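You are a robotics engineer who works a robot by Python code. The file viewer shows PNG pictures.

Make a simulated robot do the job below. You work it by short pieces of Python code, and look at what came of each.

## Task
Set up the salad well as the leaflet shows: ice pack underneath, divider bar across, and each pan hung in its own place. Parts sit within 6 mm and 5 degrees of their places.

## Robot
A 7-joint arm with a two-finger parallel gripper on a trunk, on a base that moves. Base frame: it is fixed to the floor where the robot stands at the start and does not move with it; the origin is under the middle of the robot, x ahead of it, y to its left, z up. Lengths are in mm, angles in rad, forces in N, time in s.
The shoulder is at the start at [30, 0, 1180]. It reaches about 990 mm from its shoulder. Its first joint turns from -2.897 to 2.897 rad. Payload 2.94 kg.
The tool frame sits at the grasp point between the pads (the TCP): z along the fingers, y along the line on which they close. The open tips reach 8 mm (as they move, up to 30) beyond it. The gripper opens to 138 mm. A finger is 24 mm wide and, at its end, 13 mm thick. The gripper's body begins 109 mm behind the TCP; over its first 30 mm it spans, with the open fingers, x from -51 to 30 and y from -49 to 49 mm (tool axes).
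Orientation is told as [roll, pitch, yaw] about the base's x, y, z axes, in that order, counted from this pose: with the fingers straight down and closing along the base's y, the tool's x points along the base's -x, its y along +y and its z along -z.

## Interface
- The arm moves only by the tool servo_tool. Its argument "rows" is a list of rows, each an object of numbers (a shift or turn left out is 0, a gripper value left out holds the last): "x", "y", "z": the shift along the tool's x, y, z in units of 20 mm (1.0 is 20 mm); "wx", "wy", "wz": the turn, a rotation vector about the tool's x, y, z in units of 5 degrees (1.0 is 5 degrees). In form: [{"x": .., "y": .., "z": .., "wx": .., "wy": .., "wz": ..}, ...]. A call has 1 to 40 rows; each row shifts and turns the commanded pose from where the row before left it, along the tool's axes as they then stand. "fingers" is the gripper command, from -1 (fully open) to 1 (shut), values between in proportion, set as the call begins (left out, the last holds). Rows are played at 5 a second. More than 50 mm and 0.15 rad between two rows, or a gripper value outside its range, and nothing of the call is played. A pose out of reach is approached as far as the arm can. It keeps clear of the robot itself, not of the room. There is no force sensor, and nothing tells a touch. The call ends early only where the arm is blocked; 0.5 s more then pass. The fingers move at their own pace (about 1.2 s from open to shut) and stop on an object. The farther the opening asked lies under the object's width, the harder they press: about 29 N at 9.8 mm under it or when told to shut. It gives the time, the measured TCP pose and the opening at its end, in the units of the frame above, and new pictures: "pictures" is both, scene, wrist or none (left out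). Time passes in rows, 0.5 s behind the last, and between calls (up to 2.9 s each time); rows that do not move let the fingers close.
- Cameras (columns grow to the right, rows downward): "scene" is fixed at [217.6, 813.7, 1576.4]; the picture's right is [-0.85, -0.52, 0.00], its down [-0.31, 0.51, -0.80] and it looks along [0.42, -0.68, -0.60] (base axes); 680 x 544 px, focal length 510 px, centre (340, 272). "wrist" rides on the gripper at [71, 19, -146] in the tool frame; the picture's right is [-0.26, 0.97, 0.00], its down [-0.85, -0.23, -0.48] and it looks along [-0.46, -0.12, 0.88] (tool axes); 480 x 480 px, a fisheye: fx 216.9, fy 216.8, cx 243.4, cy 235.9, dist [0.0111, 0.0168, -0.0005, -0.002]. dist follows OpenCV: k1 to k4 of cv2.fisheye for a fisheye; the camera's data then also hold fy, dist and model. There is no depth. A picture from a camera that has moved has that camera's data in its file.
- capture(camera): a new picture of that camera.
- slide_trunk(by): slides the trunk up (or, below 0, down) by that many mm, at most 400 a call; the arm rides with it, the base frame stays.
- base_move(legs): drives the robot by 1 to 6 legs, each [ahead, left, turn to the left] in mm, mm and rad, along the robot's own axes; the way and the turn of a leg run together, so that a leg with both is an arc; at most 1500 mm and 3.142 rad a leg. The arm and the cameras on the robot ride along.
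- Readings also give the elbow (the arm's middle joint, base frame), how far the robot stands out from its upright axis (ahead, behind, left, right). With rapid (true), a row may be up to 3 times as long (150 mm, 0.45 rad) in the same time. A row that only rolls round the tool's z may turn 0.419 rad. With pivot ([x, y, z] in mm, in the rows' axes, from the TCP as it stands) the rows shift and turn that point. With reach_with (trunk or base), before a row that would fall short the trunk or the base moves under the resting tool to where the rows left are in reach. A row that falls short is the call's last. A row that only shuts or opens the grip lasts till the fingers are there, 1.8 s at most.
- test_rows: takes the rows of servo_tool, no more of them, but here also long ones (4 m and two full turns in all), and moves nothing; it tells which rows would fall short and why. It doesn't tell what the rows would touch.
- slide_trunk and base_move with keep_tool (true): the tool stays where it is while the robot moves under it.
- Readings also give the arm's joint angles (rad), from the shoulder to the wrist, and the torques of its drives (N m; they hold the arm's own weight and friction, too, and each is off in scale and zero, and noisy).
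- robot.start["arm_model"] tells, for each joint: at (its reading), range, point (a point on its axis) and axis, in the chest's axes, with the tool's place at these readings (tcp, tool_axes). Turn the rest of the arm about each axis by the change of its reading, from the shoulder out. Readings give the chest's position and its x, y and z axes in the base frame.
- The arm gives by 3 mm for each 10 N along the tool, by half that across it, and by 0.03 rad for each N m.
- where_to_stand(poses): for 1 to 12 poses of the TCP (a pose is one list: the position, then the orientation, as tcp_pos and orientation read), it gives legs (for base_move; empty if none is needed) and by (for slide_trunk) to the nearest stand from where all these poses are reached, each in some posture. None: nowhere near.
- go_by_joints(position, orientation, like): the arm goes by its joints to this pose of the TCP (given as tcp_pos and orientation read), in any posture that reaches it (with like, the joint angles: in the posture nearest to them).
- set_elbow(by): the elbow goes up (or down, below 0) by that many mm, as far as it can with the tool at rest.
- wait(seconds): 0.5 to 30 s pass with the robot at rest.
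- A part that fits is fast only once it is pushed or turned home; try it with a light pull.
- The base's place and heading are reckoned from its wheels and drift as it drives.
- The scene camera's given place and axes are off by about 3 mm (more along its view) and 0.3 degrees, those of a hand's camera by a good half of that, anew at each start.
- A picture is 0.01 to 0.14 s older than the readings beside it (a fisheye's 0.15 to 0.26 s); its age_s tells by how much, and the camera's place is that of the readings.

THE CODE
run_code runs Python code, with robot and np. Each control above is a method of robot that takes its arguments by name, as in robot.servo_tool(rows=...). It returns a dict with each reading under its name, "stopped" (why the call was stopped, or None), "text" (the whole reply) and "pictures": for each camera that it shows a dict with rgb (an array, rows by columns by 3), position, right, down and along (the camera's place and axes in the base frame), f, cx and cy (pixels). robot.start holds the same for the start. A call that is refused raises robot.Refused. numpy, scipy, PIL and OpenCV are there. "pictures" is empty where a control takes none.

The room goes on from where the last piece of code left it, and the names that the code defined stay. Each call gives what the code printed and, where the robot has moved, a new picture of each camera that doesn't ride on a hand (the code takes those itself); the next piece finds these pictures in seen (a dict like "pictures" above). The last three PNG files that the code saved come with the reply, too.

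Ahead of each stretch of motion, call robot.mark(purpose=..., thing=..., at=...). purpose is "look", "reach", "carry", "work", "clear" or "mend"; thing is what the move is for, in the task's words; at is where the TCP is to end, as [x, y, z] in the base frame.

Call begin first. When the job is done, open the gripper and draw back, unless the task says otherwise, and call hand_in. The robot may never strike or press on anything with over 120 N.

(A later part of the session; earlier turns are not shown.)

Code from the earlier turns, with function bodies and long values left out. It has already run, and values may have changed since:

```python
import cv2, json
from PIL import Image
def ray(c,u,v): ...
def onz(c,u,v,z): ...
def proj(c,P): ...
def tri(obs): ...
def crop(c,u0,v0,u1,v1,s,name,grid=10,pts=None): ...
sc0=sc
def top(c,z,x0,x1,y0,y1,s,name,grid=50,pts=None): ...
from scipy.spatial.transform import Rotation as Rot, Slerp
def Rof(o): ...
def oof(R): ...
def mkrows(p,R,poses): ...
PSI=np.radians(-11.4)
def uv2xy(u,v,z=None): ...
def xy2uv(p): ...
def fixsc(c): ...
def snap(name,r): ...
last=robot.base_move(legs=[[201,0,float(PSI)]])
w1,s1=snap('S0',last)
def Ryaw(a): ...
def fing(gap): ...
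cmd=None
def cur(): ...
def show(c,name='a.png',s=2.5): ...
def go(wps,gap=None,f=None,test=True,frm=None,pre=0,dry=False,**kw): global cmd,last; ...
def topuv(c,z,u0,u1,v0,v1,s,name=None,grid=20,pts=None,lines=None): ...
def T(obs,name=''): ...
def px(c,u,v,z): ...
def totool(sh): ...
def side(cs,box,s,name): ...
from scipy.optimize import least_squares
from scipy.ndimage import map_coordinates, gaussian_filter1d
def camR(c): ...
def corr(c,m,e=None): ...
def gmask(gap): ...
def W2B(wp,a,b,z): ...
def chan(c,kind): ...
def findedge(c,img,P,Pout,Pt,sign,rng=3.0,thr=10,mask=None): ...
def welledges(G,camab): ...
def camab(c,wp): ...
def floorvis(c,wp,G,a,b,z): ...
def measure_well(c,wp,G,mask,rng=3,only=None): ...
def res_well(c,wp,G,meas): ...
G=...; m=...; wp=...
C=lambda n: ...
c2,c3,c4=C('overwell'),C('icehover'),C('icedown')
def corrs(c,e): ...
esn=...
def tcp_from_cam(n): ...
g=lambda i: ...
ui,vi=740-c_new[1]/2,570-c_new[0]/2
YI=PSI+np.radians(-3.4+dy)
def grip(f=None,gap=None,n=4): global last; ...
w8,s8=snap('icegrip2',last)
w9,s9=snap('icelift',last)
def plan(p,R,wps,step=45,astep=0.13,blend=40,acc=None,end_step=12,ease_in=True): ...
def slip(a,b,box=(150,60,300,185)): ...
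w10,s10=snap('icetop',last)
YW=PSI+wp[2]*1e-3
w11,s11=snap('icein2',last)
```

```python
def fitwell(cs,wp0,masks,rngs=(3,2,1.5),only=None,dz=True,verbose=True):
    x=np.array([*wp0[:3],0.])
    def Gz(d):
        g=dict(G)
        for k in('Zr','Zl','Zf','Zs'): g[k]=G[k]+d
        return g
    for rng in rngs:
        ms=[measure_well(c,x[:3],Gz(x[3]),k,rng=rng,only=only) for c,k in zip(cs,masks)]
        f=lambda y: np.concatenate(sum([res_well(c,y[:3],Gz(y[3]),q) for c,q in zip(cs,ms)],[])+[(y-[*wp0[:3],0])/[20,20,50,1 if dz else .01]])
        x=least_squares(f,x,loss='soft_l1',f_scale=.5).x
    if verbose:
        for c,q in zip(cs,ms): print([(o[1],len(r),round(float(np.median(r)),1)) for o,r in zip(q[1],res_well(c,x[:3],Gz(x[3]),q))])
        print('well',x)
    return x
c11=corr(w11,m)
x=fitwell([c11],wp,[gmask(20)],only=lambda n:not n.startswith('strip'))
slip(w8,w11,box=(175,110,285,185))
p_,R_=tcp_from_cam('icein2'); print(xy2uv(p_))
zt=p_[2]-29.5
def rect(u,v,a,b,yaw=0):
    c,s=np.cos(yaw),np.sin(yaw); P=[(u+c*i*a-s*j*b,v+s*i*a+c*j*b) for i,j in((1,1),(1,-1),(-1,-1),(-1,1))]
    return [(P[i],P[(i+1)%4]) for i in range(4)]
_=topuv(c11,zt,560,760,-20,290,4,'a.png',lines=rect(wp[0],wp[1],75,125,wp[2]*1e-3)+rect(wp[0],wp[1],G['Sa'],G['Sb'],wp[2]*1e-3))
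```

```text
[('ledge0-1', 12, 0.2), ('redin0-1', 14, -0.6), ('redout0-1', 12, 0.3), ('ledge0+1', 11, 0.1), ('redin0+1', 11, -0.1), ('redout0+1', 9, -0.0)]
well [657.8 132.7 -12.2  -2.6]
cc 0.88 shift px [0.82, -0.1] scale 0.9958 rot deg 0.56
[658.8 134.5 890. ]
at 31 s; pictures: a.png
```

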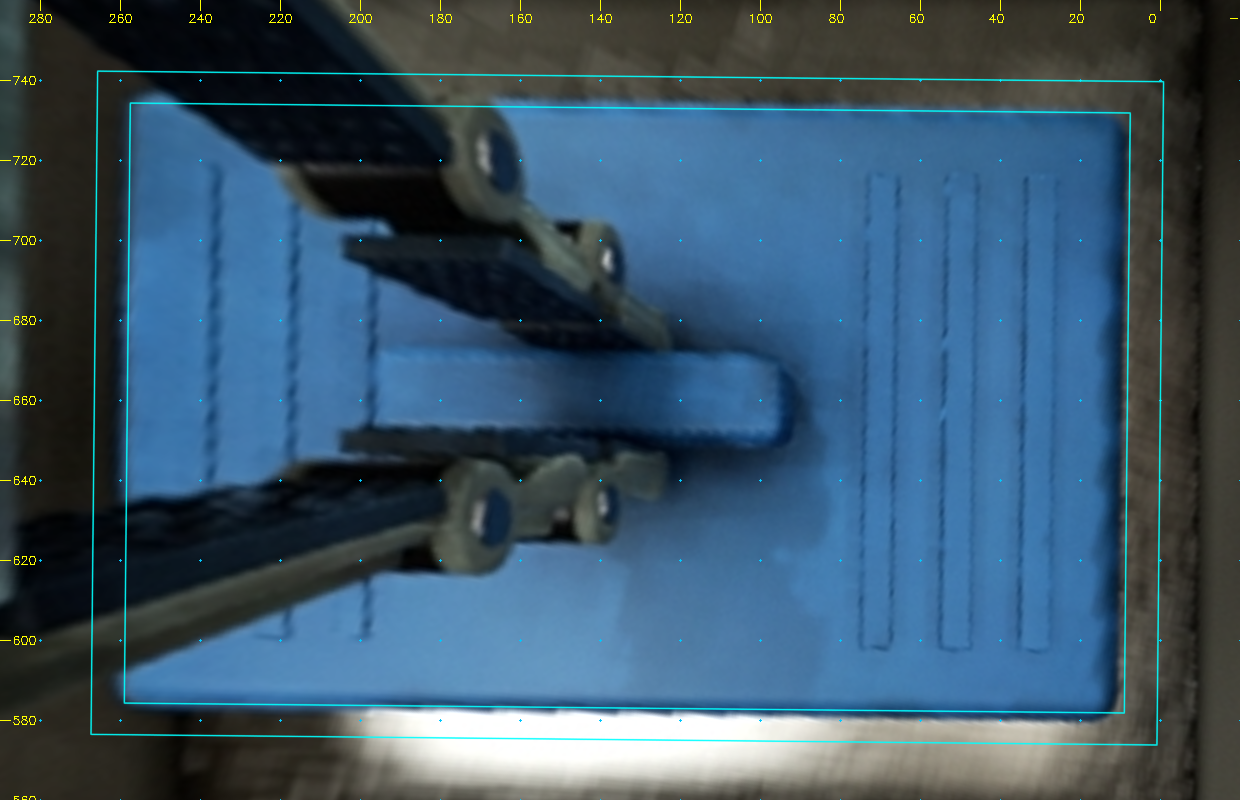

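```python
go([(uv2xy(657.9,132.8,864.5),Ryaw(YW+np.pi/2+np.radians(0.3)))],frm=cmd,step=9,acc=5,end_step=3)
w12,s12=snap('iceset',last); slip(w11,w12,box=(175,110,285,185))
p_,R_=tcp_from_cam('iceset'); print(xy2uv(p_))
_=topuv(corr(w12,m),836,560,760,-20,290,4,'a.png',lines=rect(wp[0],wp[1],75,125,wp[2]*1e-3))
```

```text
5 rows; t 32.3 stopped None tcp [670.8   1.1 876.1] uv [657.3 133.7 876.1] err [-0.4  1.  11.6] aerr deg [0.66, -0.2, -0.35] gap 19.8
 q [-0.272, 0.672, -0.017, 1.986, 0.045, 0.482, -1.346] tq [0.67, -11.1, -0.58, -3.41, -0.2, -0.83, -0.18] chest [196.8, -20.2, 1180.3]
cc 0.96 shift px [-0.18, -0.2] scale 0.9781 rot deg -0.08
[659.3 133.6 876.6]
at 32 s; pictures: scene, a.png
```

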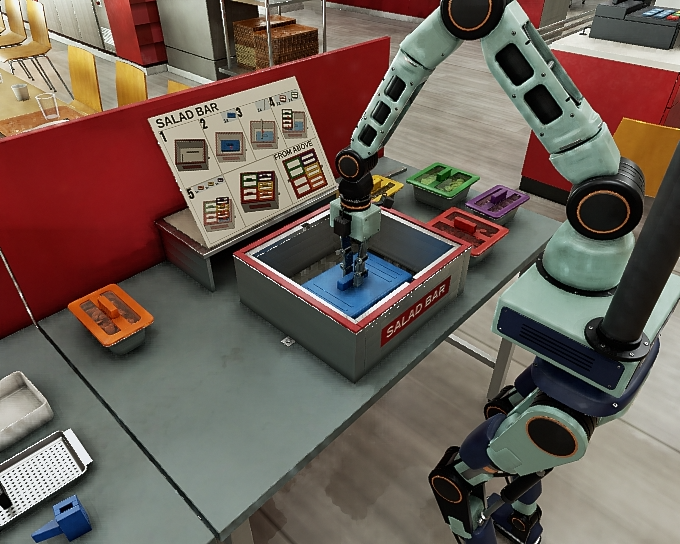

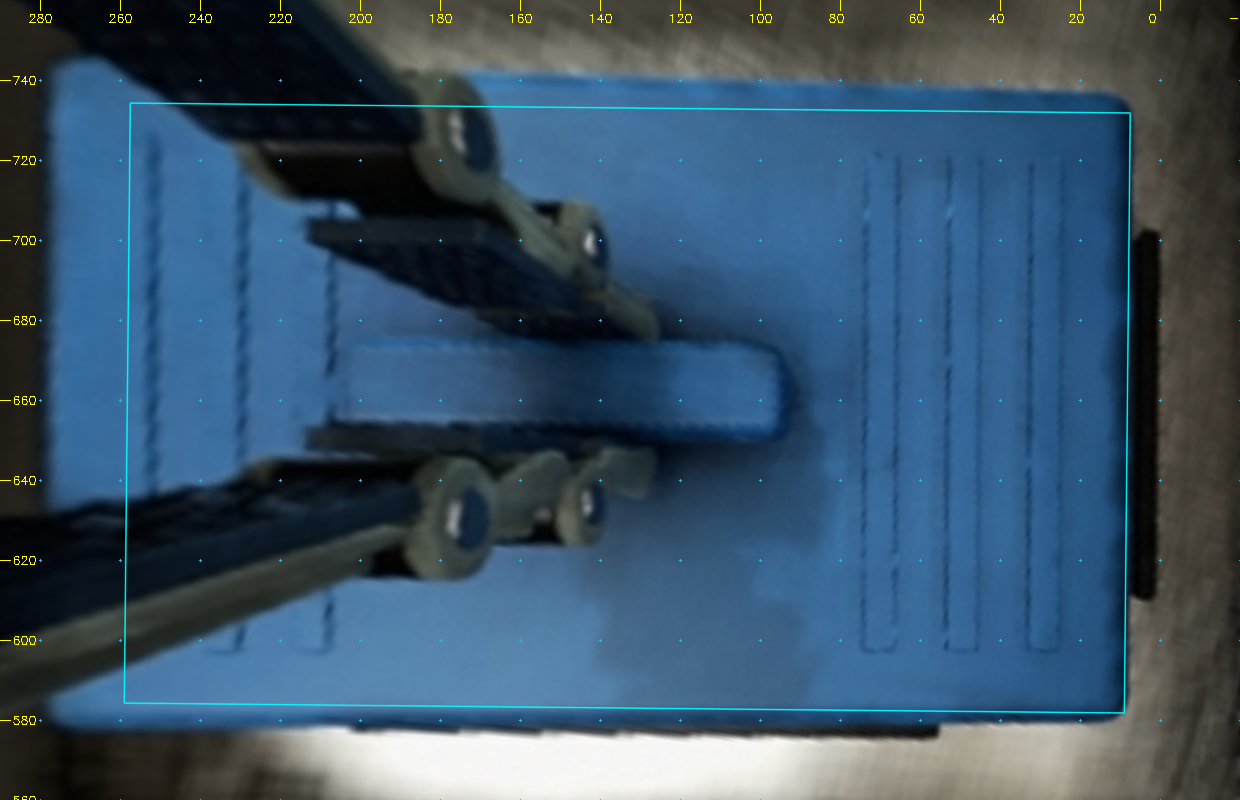

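```python
r=robot.capture(camera='wrist'); wn=r['pictures']['wrist']; print(wn['position'],w12['position'],r['text'])
show(wn)
# pose of the pack by aligning its top face with the reference taken on the table
ref=corr(w8,m); refp,refR=tcp_from_cam('icegrip2')
def gray(c): 
    i=c['rgb'].astype(np.float32).mean(2); return cv2.GaussianBlur(i,(0,0),0.9)-cv2.GaussianBlur(i,(0,0),3)
aa,bb=np.meshgrid(np.r_[np.arange(-112,-54,1.),np.arange(56,110,1.)],np.arange(-66,66,1.5),indexing='ij')
Pref=uv2xy(595.3,462.5,828)+ (Rot.from_euler('z',YI).as_matrix()@np.stack([aa.ravel(),bb.ravel(),0*aa.ravel()])).T
pr=proj(ref,Pref); ok=gmask(20)[pr[:,1].astype(int),pr[:,0].astype(int)]>0
Pl=np.stack([aa.ravel(),bb.ravel(),0*aa.ravel()],1)[ok]; I0=map_coordinates(gray(ref),pr[ok].T[::-1],order=1)
from scipy.optimize import minimize
def packpose(c,x0):
    g=gray(c)
    def cost(x):
        P=uv2xy(x[0],x[1],x[2])+Pl@(Rot.from_euler('z',PSI).as_matrix()@Rot.from_rotvec(np.array(x[3:6])*1e-2).as_matrix()@Rot.from_euler('z',np.pi/2).as_matrix()).T
        return -np.corrcoef(map_coordinates(g,proj(c,P).T[::-1],order=1),I0)[0,1]
    best=min((minimize(cost,np.array(x0)+d,method='Powell') for d in ([0]*6,[0,0,0,3,0,0],[0,0,0,-3,0,0],[0,0,3,0,0,0],[0,0,-3,0,0,0])),key=lambda s:s.fun)
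    print('u,v,z',best.x[:3],'rot about u,v,z deg',np.degrees(best.x[3:]*1e-2).round(2).tolist(),'cc',round(-best.fun,3)); return best.x
packpose(corr(w11,m),[658.3,134.8,860,0,0,-1.5])
xp=packpose(corr(wn,m),[659,134,846,0,0,-1.5])
crop(corrs(s12,esn),280,220,440,340,8,'b.png')
```

```text
[ 638.1  -65.7 1022.4] [ 638.1  -65.7 1022.4] taken
u,v,z [658.6 133.9 860.2] rot about u,v,z deg [-0.01, -0.38, -0.89] cc 0.909
u,v,z [659.1 133.4 846.6] rot about u,v,z deg [2.61, -0.49, -0.39] cc 0.886
at 32 s; pictures: a.png, b.png
```

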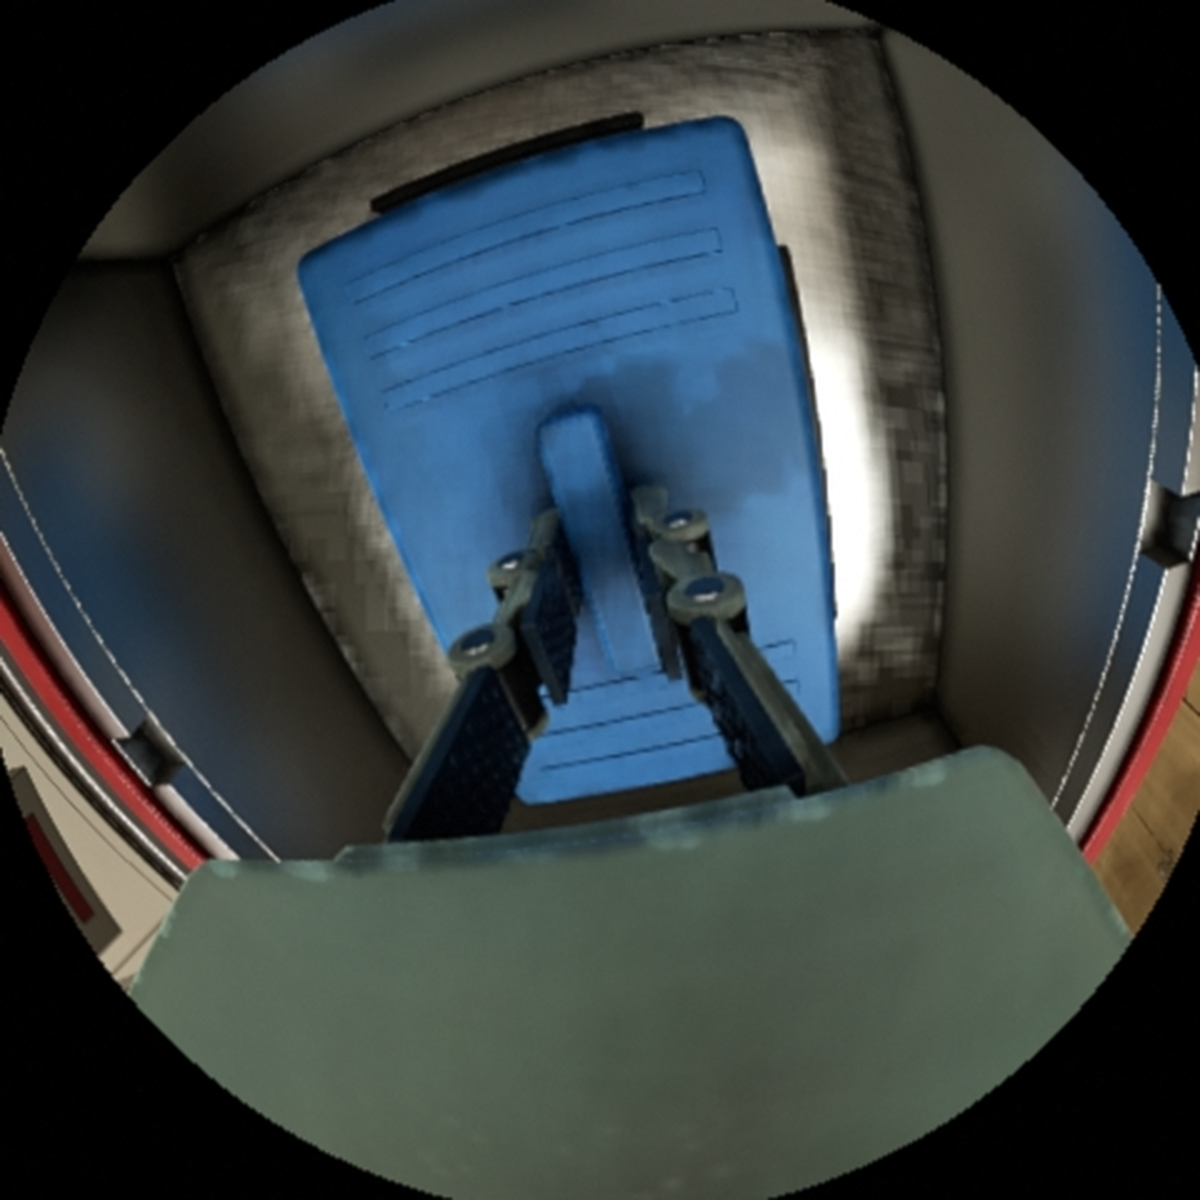

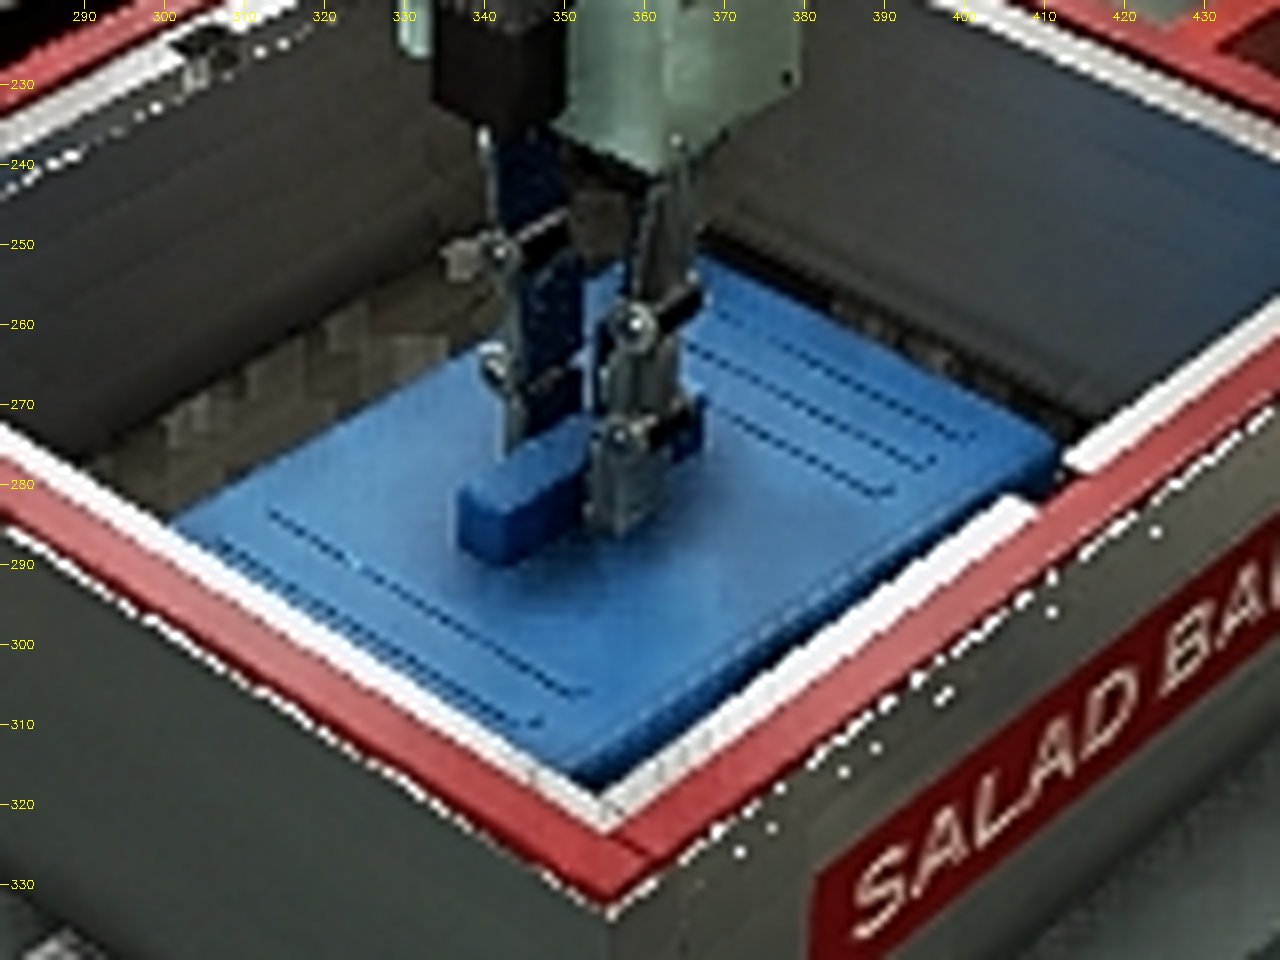

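```python
robot.mark(purpose='mend',thing='ice pack',at=uv2xy(656.8,130,869).tolist())
Rw=cmd[1]
go([(uv2xy(657.5,132,877),Rw),(uv2xy(656.8,129.8,877),Rw),(uv2xy(656.8,129.8,869),Rw)],frm=cmd,step=4,acc=4,end_step=2.5,blend=1)
w13,s13=snap('iceset2',last); show(w13)
print(xy2uv(tcp_from_cam('iceset2')[0]))
xp=packpose(corr(w13,m),[658,131,842,0,0,-1])
```

```text
7 rows; t 34.1 stopped None tcp [670.1  -1.9 871.2] uv [657.3 130.6 871.2] err [0.6 0.7 2.2] aerr deg [-0.45, 0.09, -0.24] gap 19.8
 q [-0.29, 0.677, -0.033, 1.993, 0.03, 0.473, -1.33] tq [0.17, -20.9, -0.05, -6.69, 0.14, -0.2, -0.07] chest [198.9, -20.9, 1179.2]
[657.5 129.9 870.9]
u,v,z [657.  129.  841.2] rot about u,v,z deg [0.86, -0.52, -0.04] cc 0.889
at 34 s; pictures: scene, a.png
```

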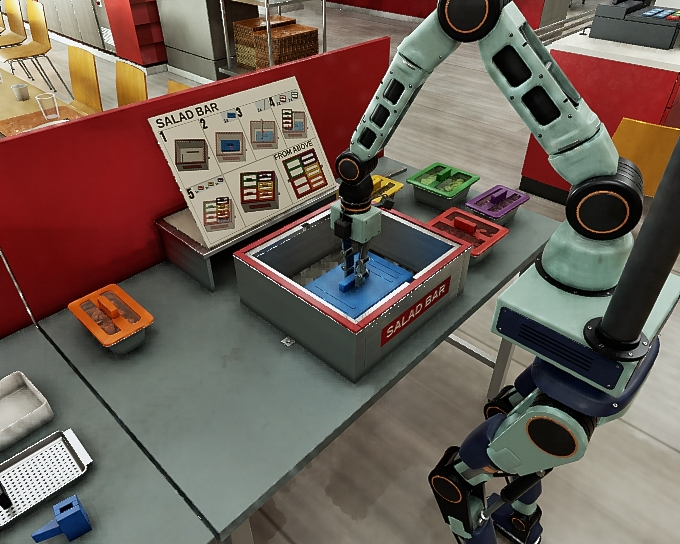

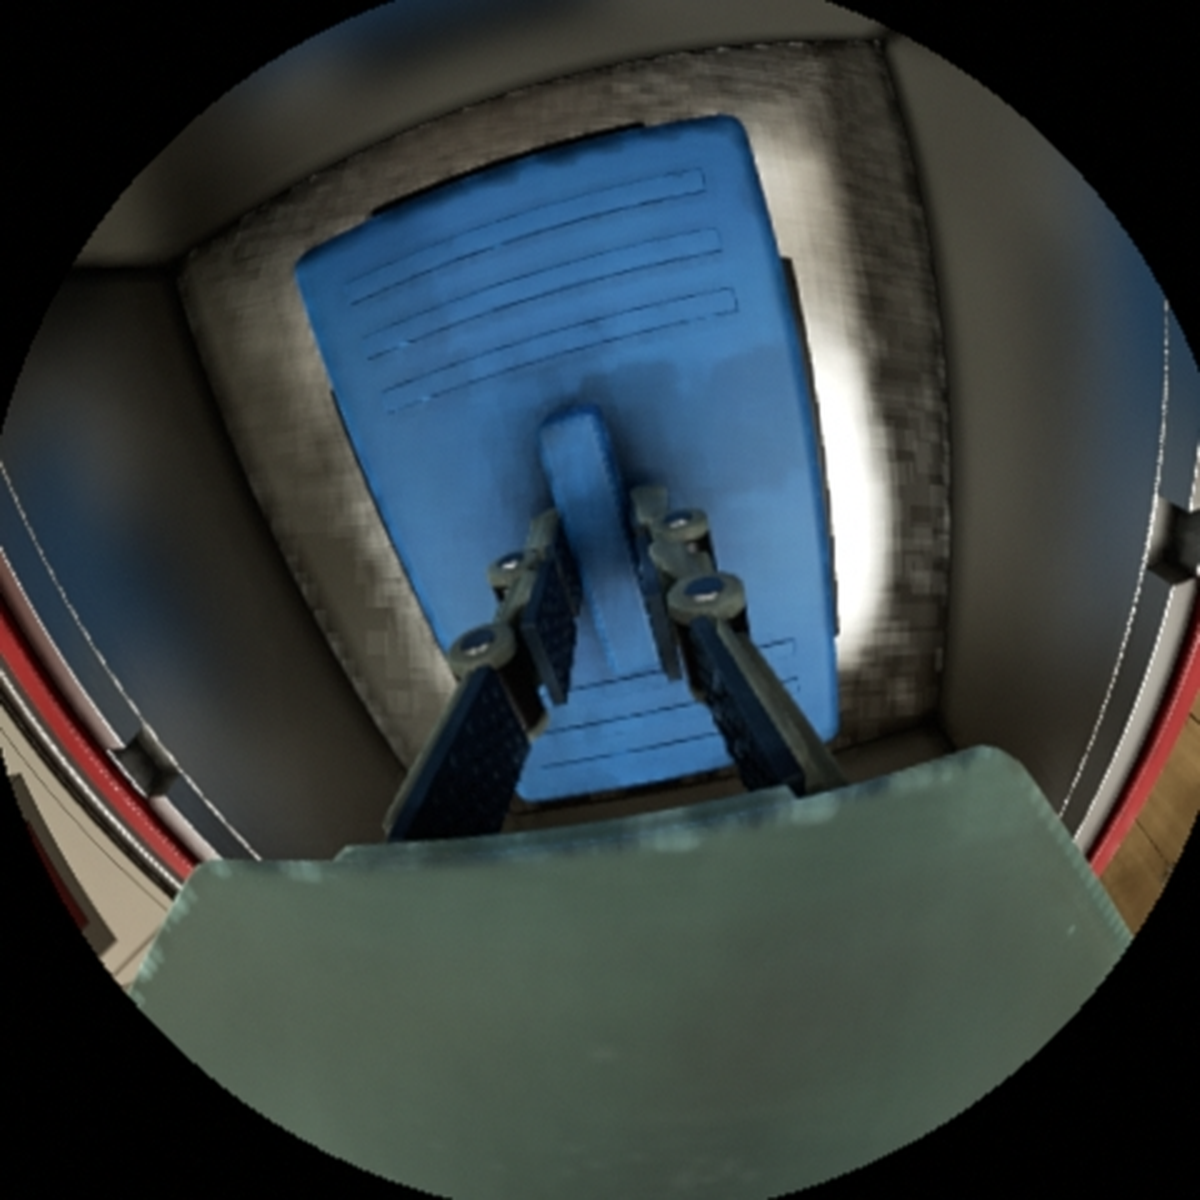

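```python
robot.mark(purpose='carry',thing='ice pack',at=uv2xy(657,130.6,865).tolist())
go([(uv2xy(657,130.6,865),Rw)],frm=cmd,step=2.5,acc=3,end_step=2.5,blend=1)
w14,s14=snap('iceset3',last)
print(xy2uv(tcp_from_cam('iceset3')[0]))
xp=packpose(corr(w14,m),[657,130,839,0,0,-1])
```

```text
2 rows; t 34.7 stopped None tcp [668.6  -2.3 868.5] uv [655.9 129.9 868.5] err [-1.3 -0.5  3.5] aerr deg [-0.39, 0.08, -0.18] gap 19.8
 q [-0.286, 0.681, -0.03, 1.991, 0.03, 0.471, -1.332] tq [-0.66, -16.73, 0.44, -5.32, 0.24, -0.14, -0.01] chest [198.7, -18.6, 1181.0]
[658.6 129.6 870.5]
u,v,z [658.3 128.8 840.4] rot about u,v,z deg [-0.11, -0.27, -0.25] cc 0.897
at 35 s; pictures: scene
```

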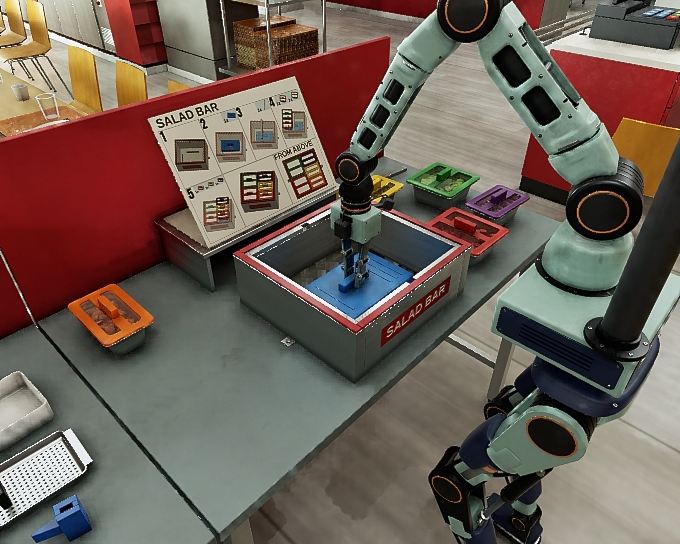

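```python
c1=C('S0'); sS=corrs(s1,esn)
crop(c1,150,245,330,340,7,'a.png')
A=topuv(c1,808,880,1080,-540,-120,3); B=topuv(sS,808,880,1080,-540,-120,3)
Image.fromarray(np.vstack([A,B])).save('b.png')
A=topuv(c1,866,460,1000,-520,-80,1.6); B=topuv(sS,866,460,1000,-520,-80,1.6)
Image.fromarray(np.hstack([A,B])).save('c.png')
T([(c1,118,177.3),(sS,565,224)],'table corner')
T([(c1,301.7,208.7),(c2,127,232)],'tab R (guess)')
T([(C('icegrip2'),161.5,275.5),(C('icelift'),167,264),(sS,287.3,341)],'tab L')
T([(c3,118,143.5),(c4,91,151.5),(sS,354.5,383)],'well FL bottom')
```

```text
table corner [ 426.7 -532.6  794.4] [[-0.2, -0.2], [-0.3, 0.0]]
tab R (guess) [626.7 -91.8 895.4] [[0.7, 6.0], [-1.0, -7.1]]
tab L [657.2 342.4 803.8] [[-0.1, 0.0], [0.5, -0.2], [0.2, -0.2]]
well FL bottom [481.5 327.3 796. ] [[-0.1, 0.2], [0.3, -0.3], [0.0, -0.1]]
at 35 s; pictures: a.png, b.png, c.png
```

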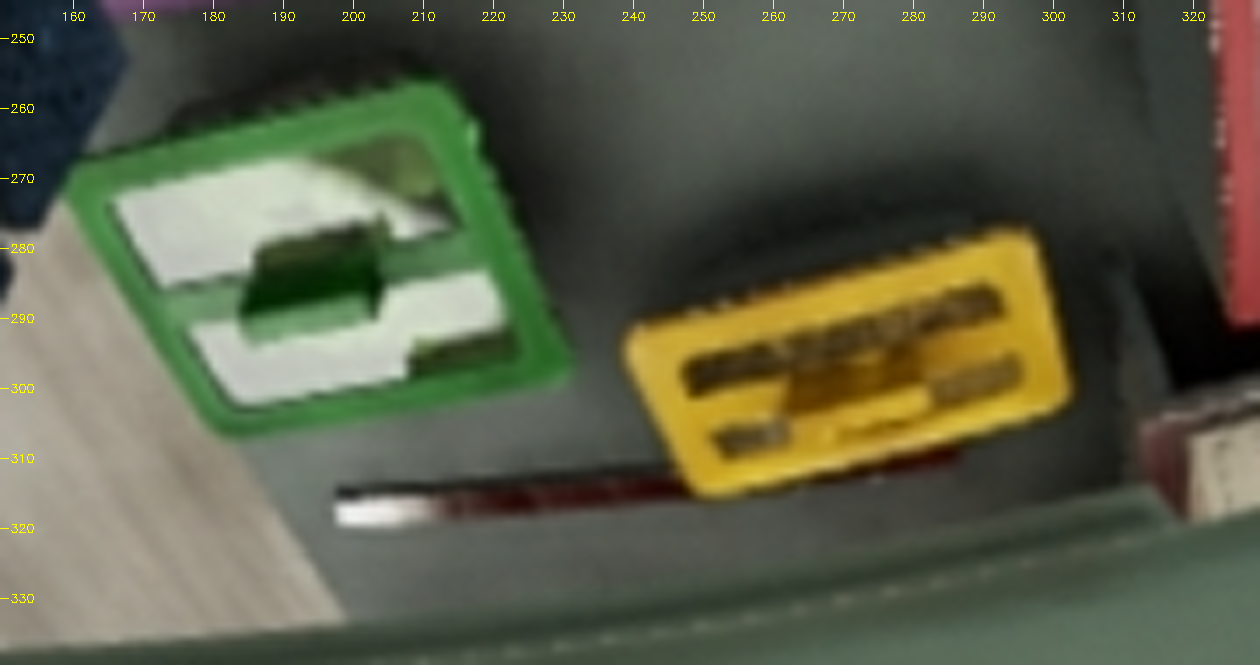

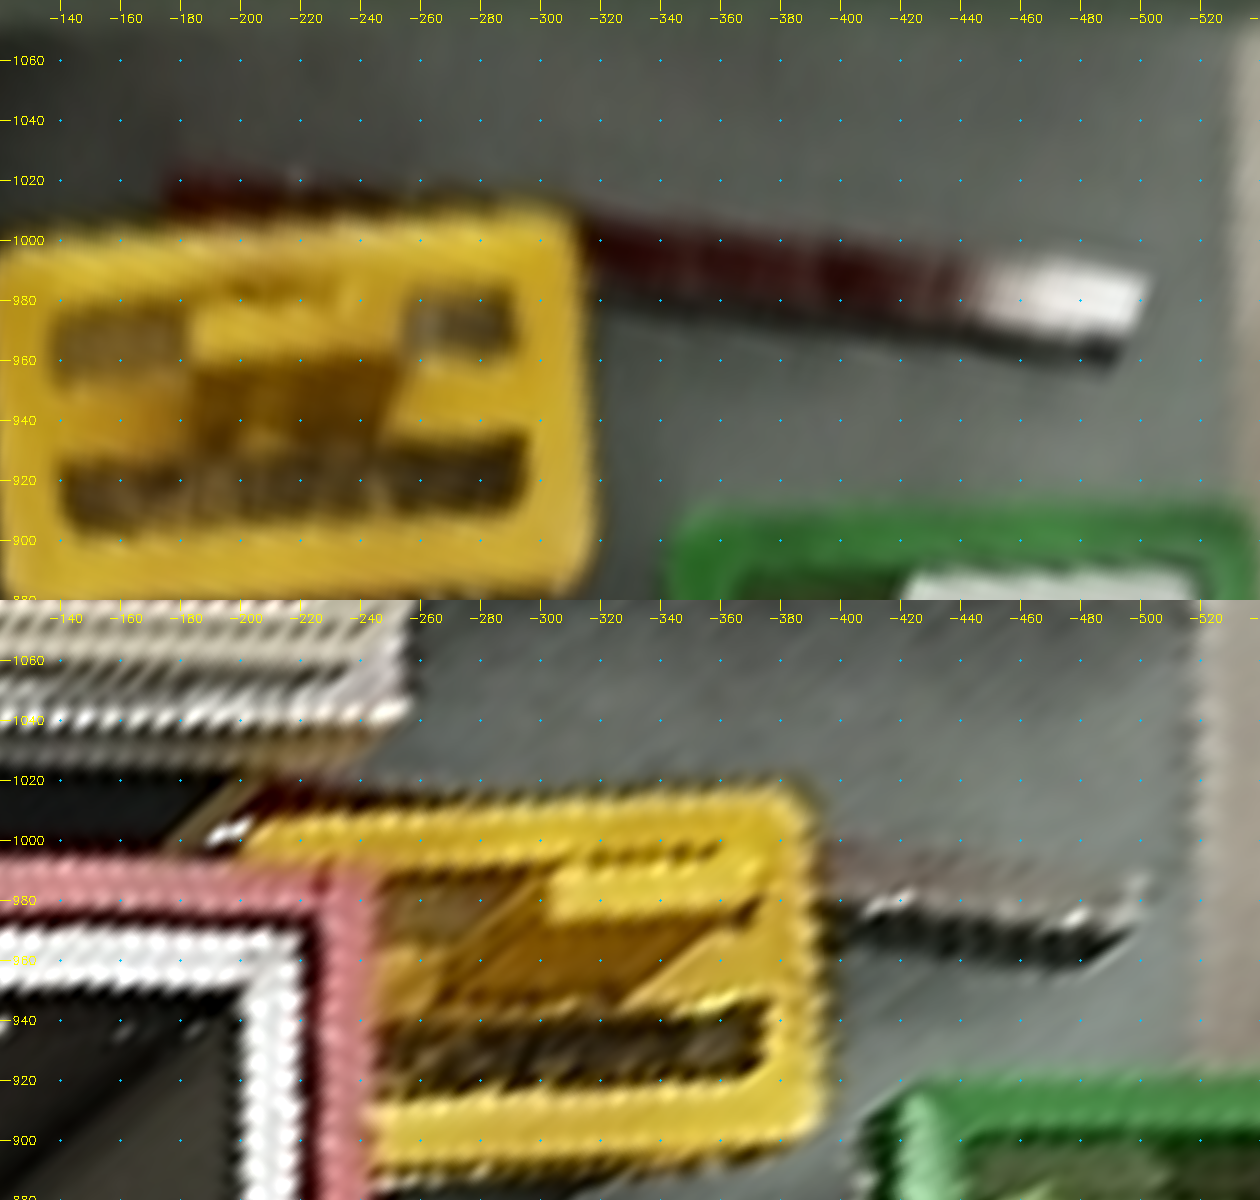

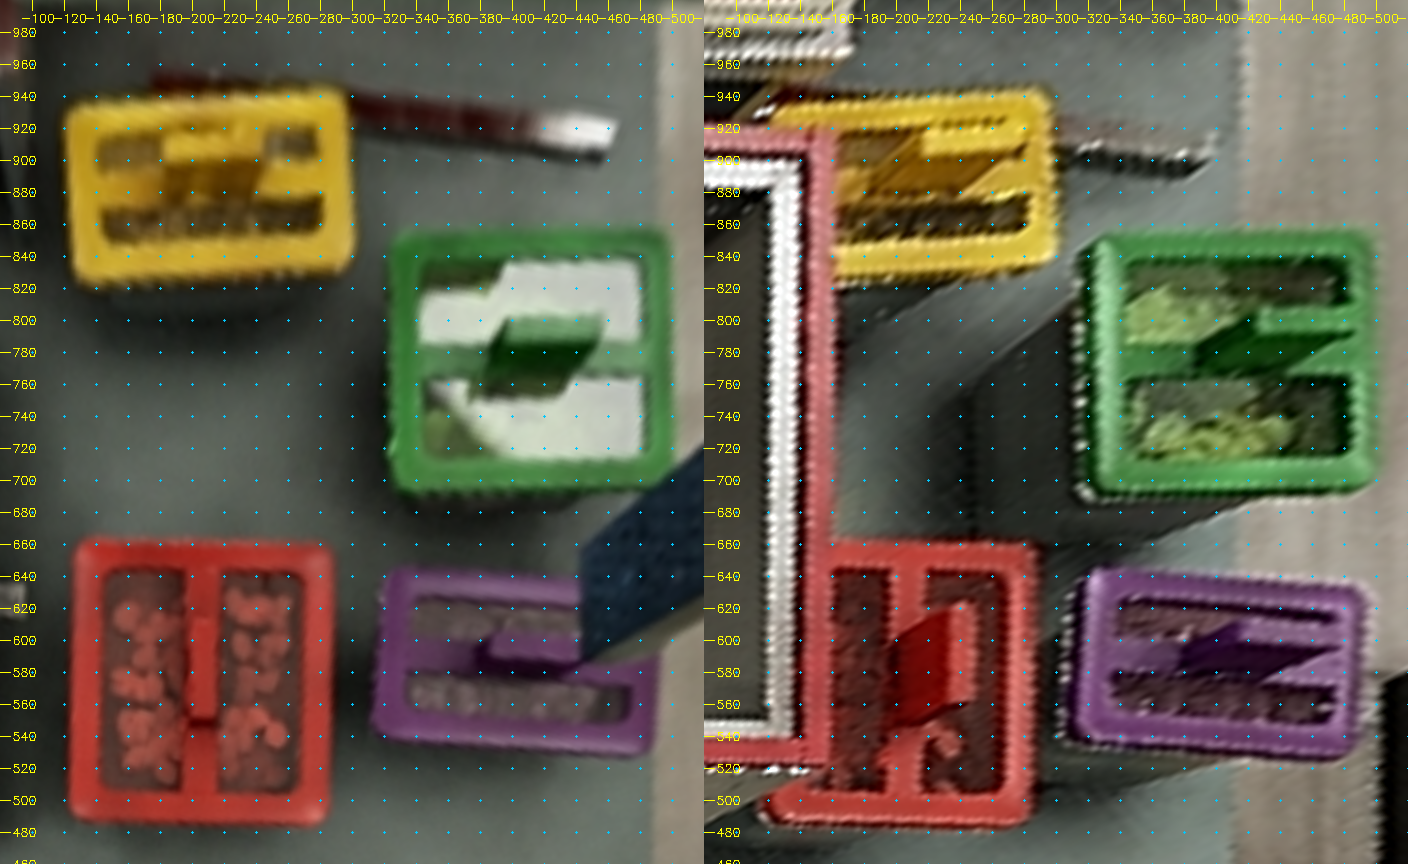

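```python
robot.mark(purpose='clear',thing='ice pack',at=uv2xy(657,110,1010).tolist())
grip(gap=46,n=2)
go([(uv2xy(657,130.6,930),Rw),(uv2xy(665,105,1015),Rw)],frm=cmd,step=40,acc=14,end_step=16,blend=30)
w15,s15=snap('iceleft',last); show(w15)
c15=corr(w15,m)
x=fitwell([c15],wp,[gmask(46)],only=lambda n:not n.startswith('strip'))
xp=packpose(c15,[658,129,840,0,0,-.5])
print('leg',xy2uv(onz(sS,486,398,0)),xy2uv(onz(sS,497,402,0)),xy2uv(onz(sS,492,406,0)))
crop(sc0,470,330,530,420,10,'b.png')
print(last['robot x, y, heading'],last['chest position'],last['chest axes'])
```

```text
grip t 40.1 gap 45.7 uv [656.9 131.  868.1] stopped None tq [-0.34, -14.17, 0.13, -3.53, 0.1, 0.03, -0.05]
6 rows; t 41.8 stopped None tcp [ 669.8  -30.2 1016.3] uv [ 662.6  102.8 1016.3] err [-2.8 -1.7  1.3] aerr deg [0.25, 0.07, -0.12] gap 45.7
 q [-0.243, 0.375, -0.059, 1.946, 0.035, 0.822, -1.403] tq [-0.42, -14.37, -0.7, -6.88, -0.11, 0.18, 0.0] chest [198.7, -18.6, 1180.6]
[('ledge0-1', 24, -0.1), ('redin0-1', 24, -0.4), ('redout0-1', 24, 0.3), ('ledge0+1', 13, -0.1), ('redin0+1', 14, -0.5), ('redout0+1', 17, 0.0), ('ledge1-1', 26, -0.4), ('redin1-1', 24, 0.8), ('redout1-1', 26, 0.1), ('ledge1+1', 19, 0.7), ('redin1+1', 2, -0.4)]
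well [657.5 132.2 -11.    1.5]
u,v,z [657.8 126.6 833.7] rot about u,v,z deg [-7.56, -11.91, -1.28] cc 0.651
leg [ 499.6 -486.8    0. ] [ 458.9 -498.3   -0. ] [ 463.6 -468.4    0. ]
[198.3, -20.8, -0.202] [198.7, -18.6, 1180.6] [[0.9793, -0.2024, 0.0], [0.2024, 0.9793, 0.0], [0.0, 0.0, 1.0]]
at 42 s; pictures: scene, a.png, b.png
```

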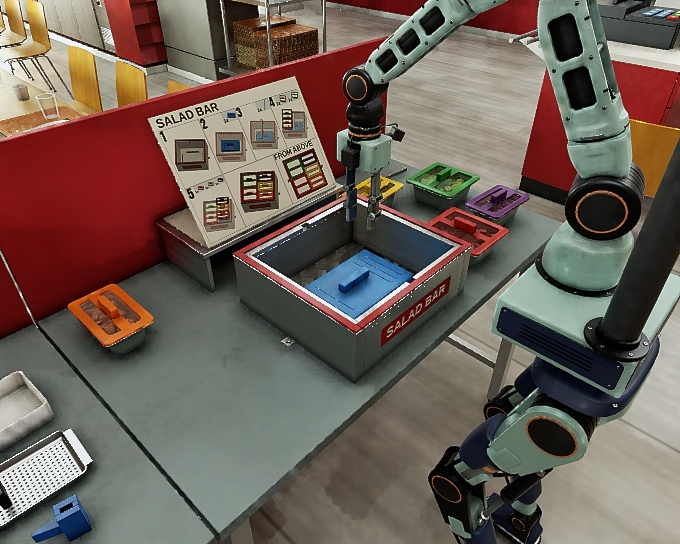

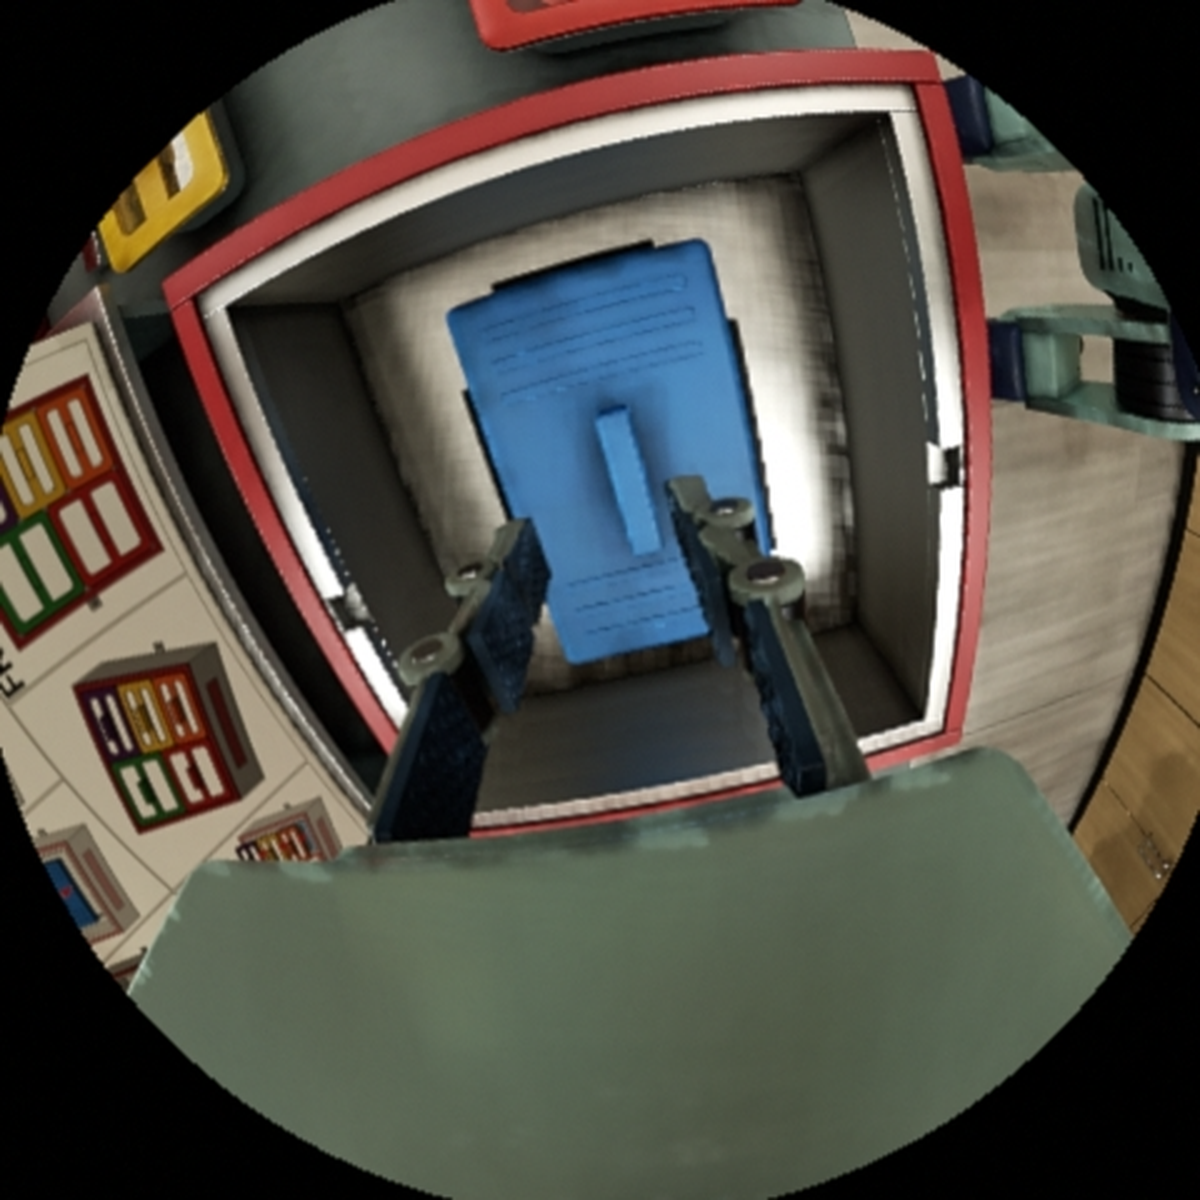

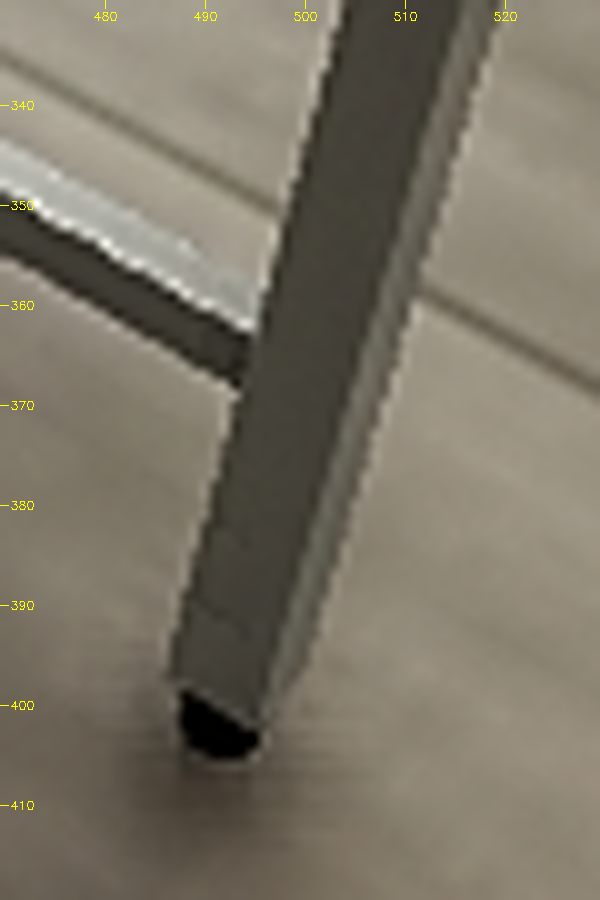

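```python
robot.mark(purpose='reach',thing='divider bar',at=uv2xy(997.5,-338.5,824).tolist())
last=robot.base_move(legs=[[90,-195,0]])
print(last['text'])
print('base uv',xy2uv(np.array(last['chest position'])))
w16,s16=snap('S1',last); show(w16)
c16=corr(w16,m)
```

```text
time_s: 44.2
tcp_pos: [717.6, -239.1, 1015.8]
orientation: [0.003, -0.002, 1.364]
finger_gap: 45.7
joint angles: [-0.244, 0.375, -0.059, 1.946, 0.035, 0.822, -1.403]
joint torques: [-0.45, -14.81, -0.66, -6.29, -0.08, -0.03, 0.0]
elbow: [439.6, -227.9, 1501.0]
trunk travel left (down, up): [-400.0, 54.0]
robot x, y, heading: [246.8, -227.0, -0.205]
stands out: [512.0, 283.0, 283.0, 283.0]
chest position: [244.6, -228.6, 1179.8]
chest axes: [[0.9789, -0.2044, 0.0001], [0.2044, 0.9789, -0.0001], [-0.0001, 0.0002, 1.0]]
base uv [ 285.  -175.7 1179.8]
at 44 s; pictures: scene, a.png
```

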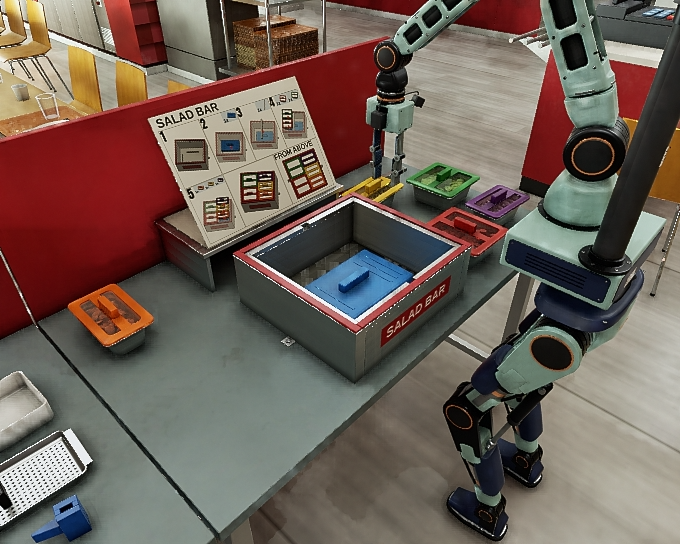

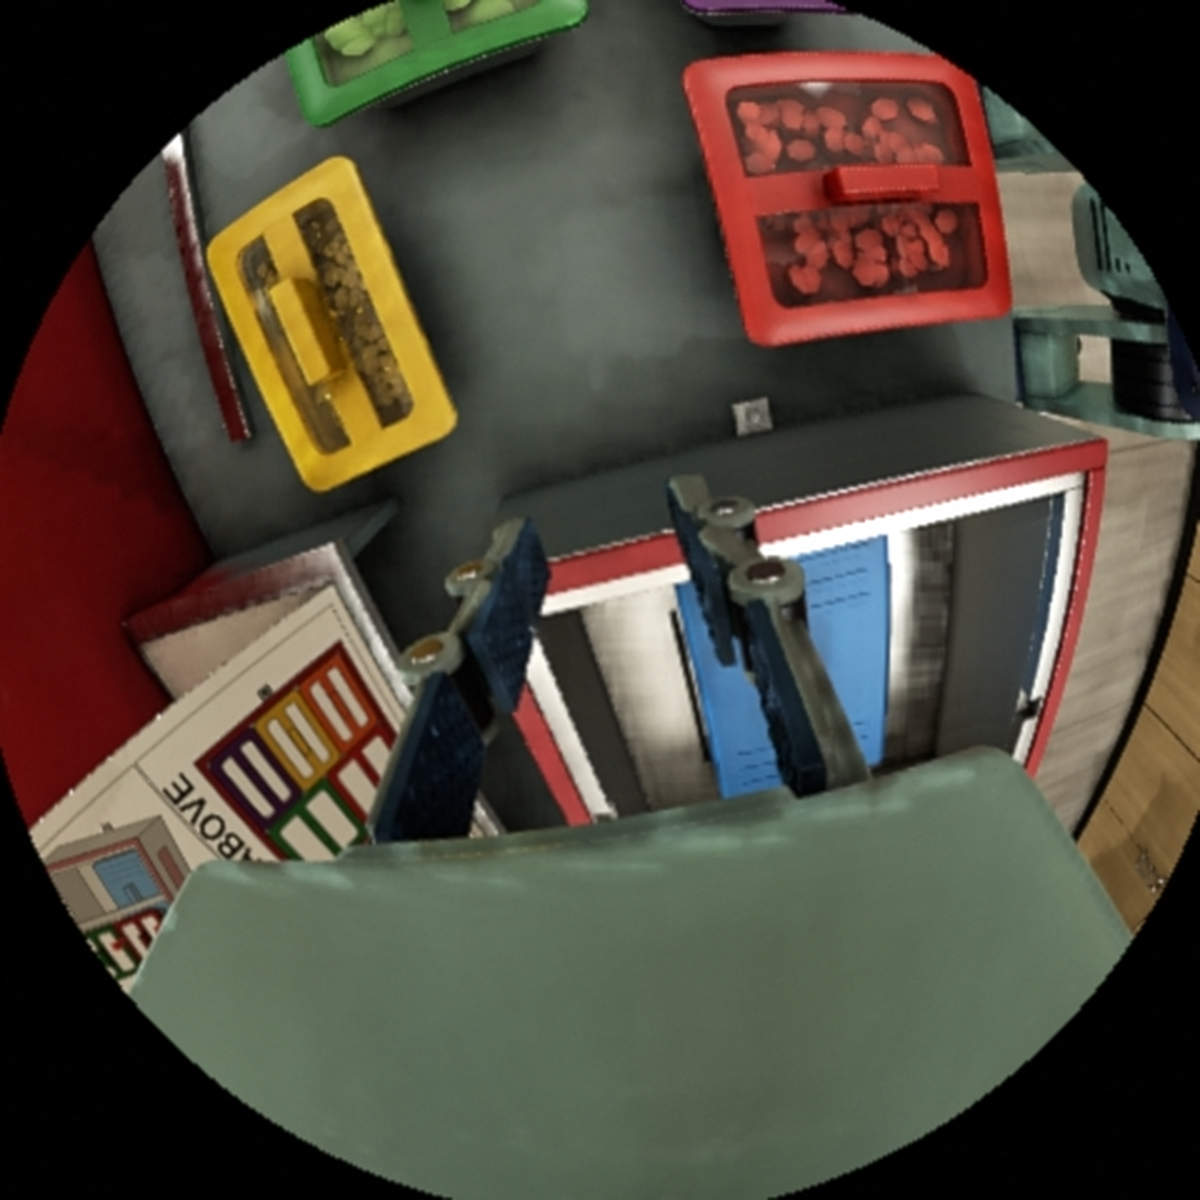

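```python
x=fitwell([c16],wp,[gmask(46)],only=lambda n:not n.startswith('strip'),rngs=(5,3,2,1.5),dz=False)
_=topuv(c16,807.5,900,1120,-540,-100,3,'a.png')
YB=PSI+np.radians(90-6.5)
def Rtilt(yaw,deg,axis):   # tilt about tool x or y
    return Ryaw(yaw)@Rot.from_euler(axis,np.radians(deg)).as_matrix()
for t in (0,2,4):
    Rb=Rtilt(YB,t,'x'); print(t,'tool z in uv',xy2uv(Rb[:,2])*100)
    go([(uv2xy(990,-338,960),Rb),(uv2xy(997.5,-338.5,824),Rb)],dry=True)
for du in (5,10,15):
    go([(uv2xy(990,-338,960),Ryaw(YB)),(uv2xy(997.5+du,-338.5,824),Ryaw(YB))],dry=True)
```

```text
[('ledge0-1', 14, -0.6), ('redin0-1', 15, -1.0), ('redout0-1', 16, -0.3), ('ledge0+1', 11, -0.5), ('redin0+1', 9, -0.6), ('redout0+1', 6, -0.7), ('ledge1-1', 19, 0.1), ('redin1-1', 20, 0.6), ('redout1-1', 20, -0.6)]
well [654.9 134.6 -12.9   0. ]
0 tool z in uv [   0.    0. -100.]
TEST 14 every row is in reach
2 tool z in uv [  3.5  -0.4 -99.9]
TEST 14 every row is in reach
4 tool z in uv [  6.9  -0.8 -99.8]
TEST 14 every row is in reach
TEST 14 every row is in reach
TEST 14 every row is in reach
TEST 14 would fall short: row 13 (row 13: the arm is stretched; short by 7.0 mm and 0.0 rad; the last pose is in reach with the trunk moved by -100.0 mm; with reach_with the robot looks for a place from which the rows are in reach)
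at 44 s; pictures: scene, a.png
```

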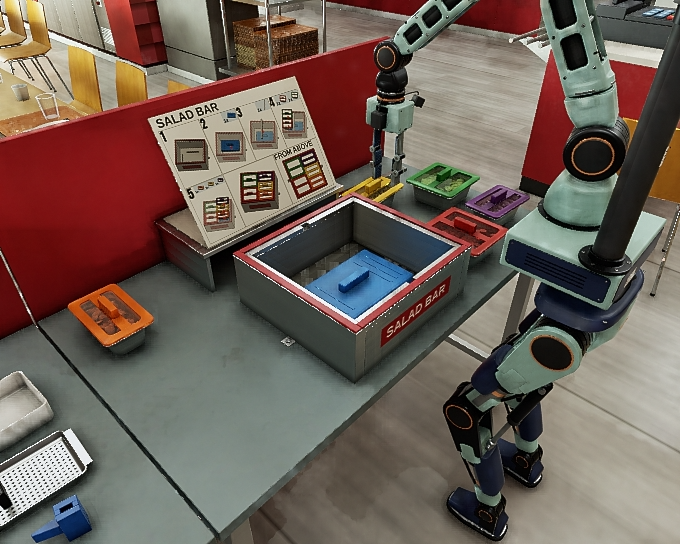

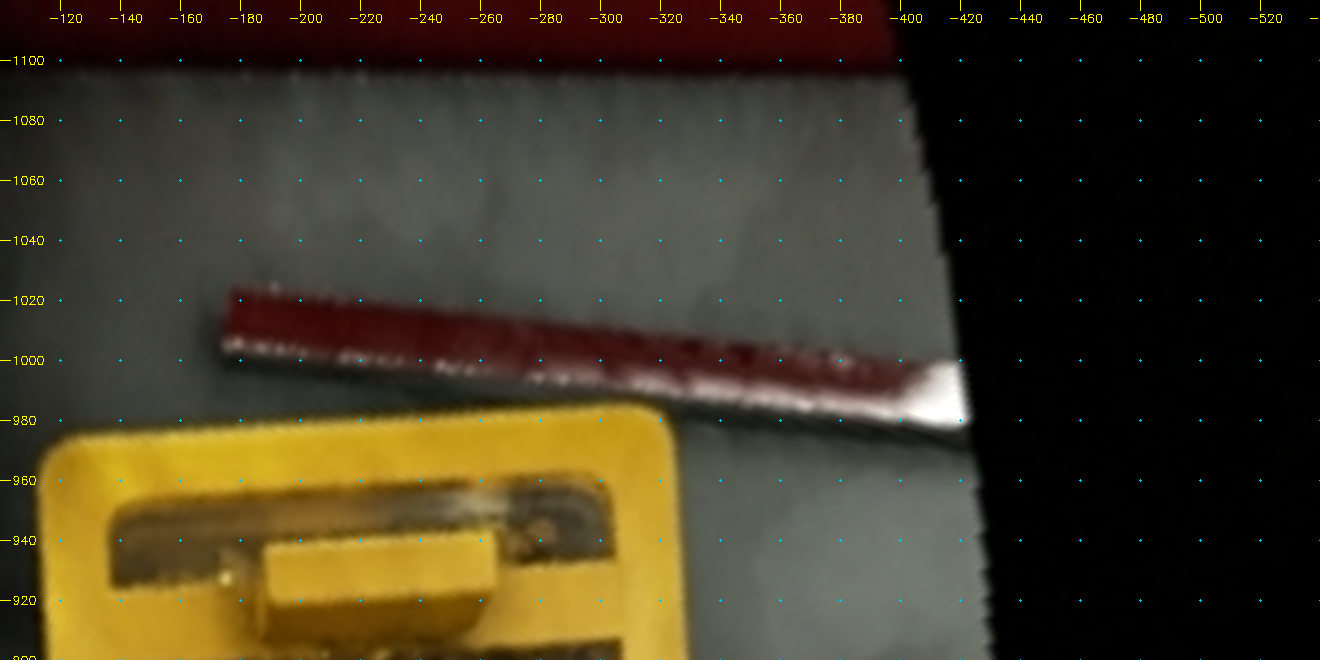

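```python
YB=PSI+np.radians(90-6.2); Rb=Rtilt(YB,2,'x')
go([(uv2xy(990,-337,975),Rb),(uv2xy(995.5,-337,885),Rb)],step=42,acc=14,end_step=9,blend=50)
w17,s17=snap('barhover',last); show(w17)
c17=corr(w17,m)
_=topuv(c17,807.5,940,1060,-520,-160,3.8,'b.png',pts=[xy2uv(tcp_from_cam('barhover')[0])])
```

```text
14 rows; t 48.1 stopped None tcp [ 910.5 -526.9  885.7] uv [ 996.7 -336.5  885.7] err [1.3 0.2 0.7] aerr deg [0.2, -0.13, -0.15] gap 45.7
 q [0.208, 1.264, -0.065, 0.689, 0.077, 1.154, -1.723] tq [-0.03, -24.68, -0.59, -7.9, -0.04, 0.03, -0.03] chest [244.8, -229.1, 1179.8]
at 48 s; pictures: scene, a.png, b.png
```

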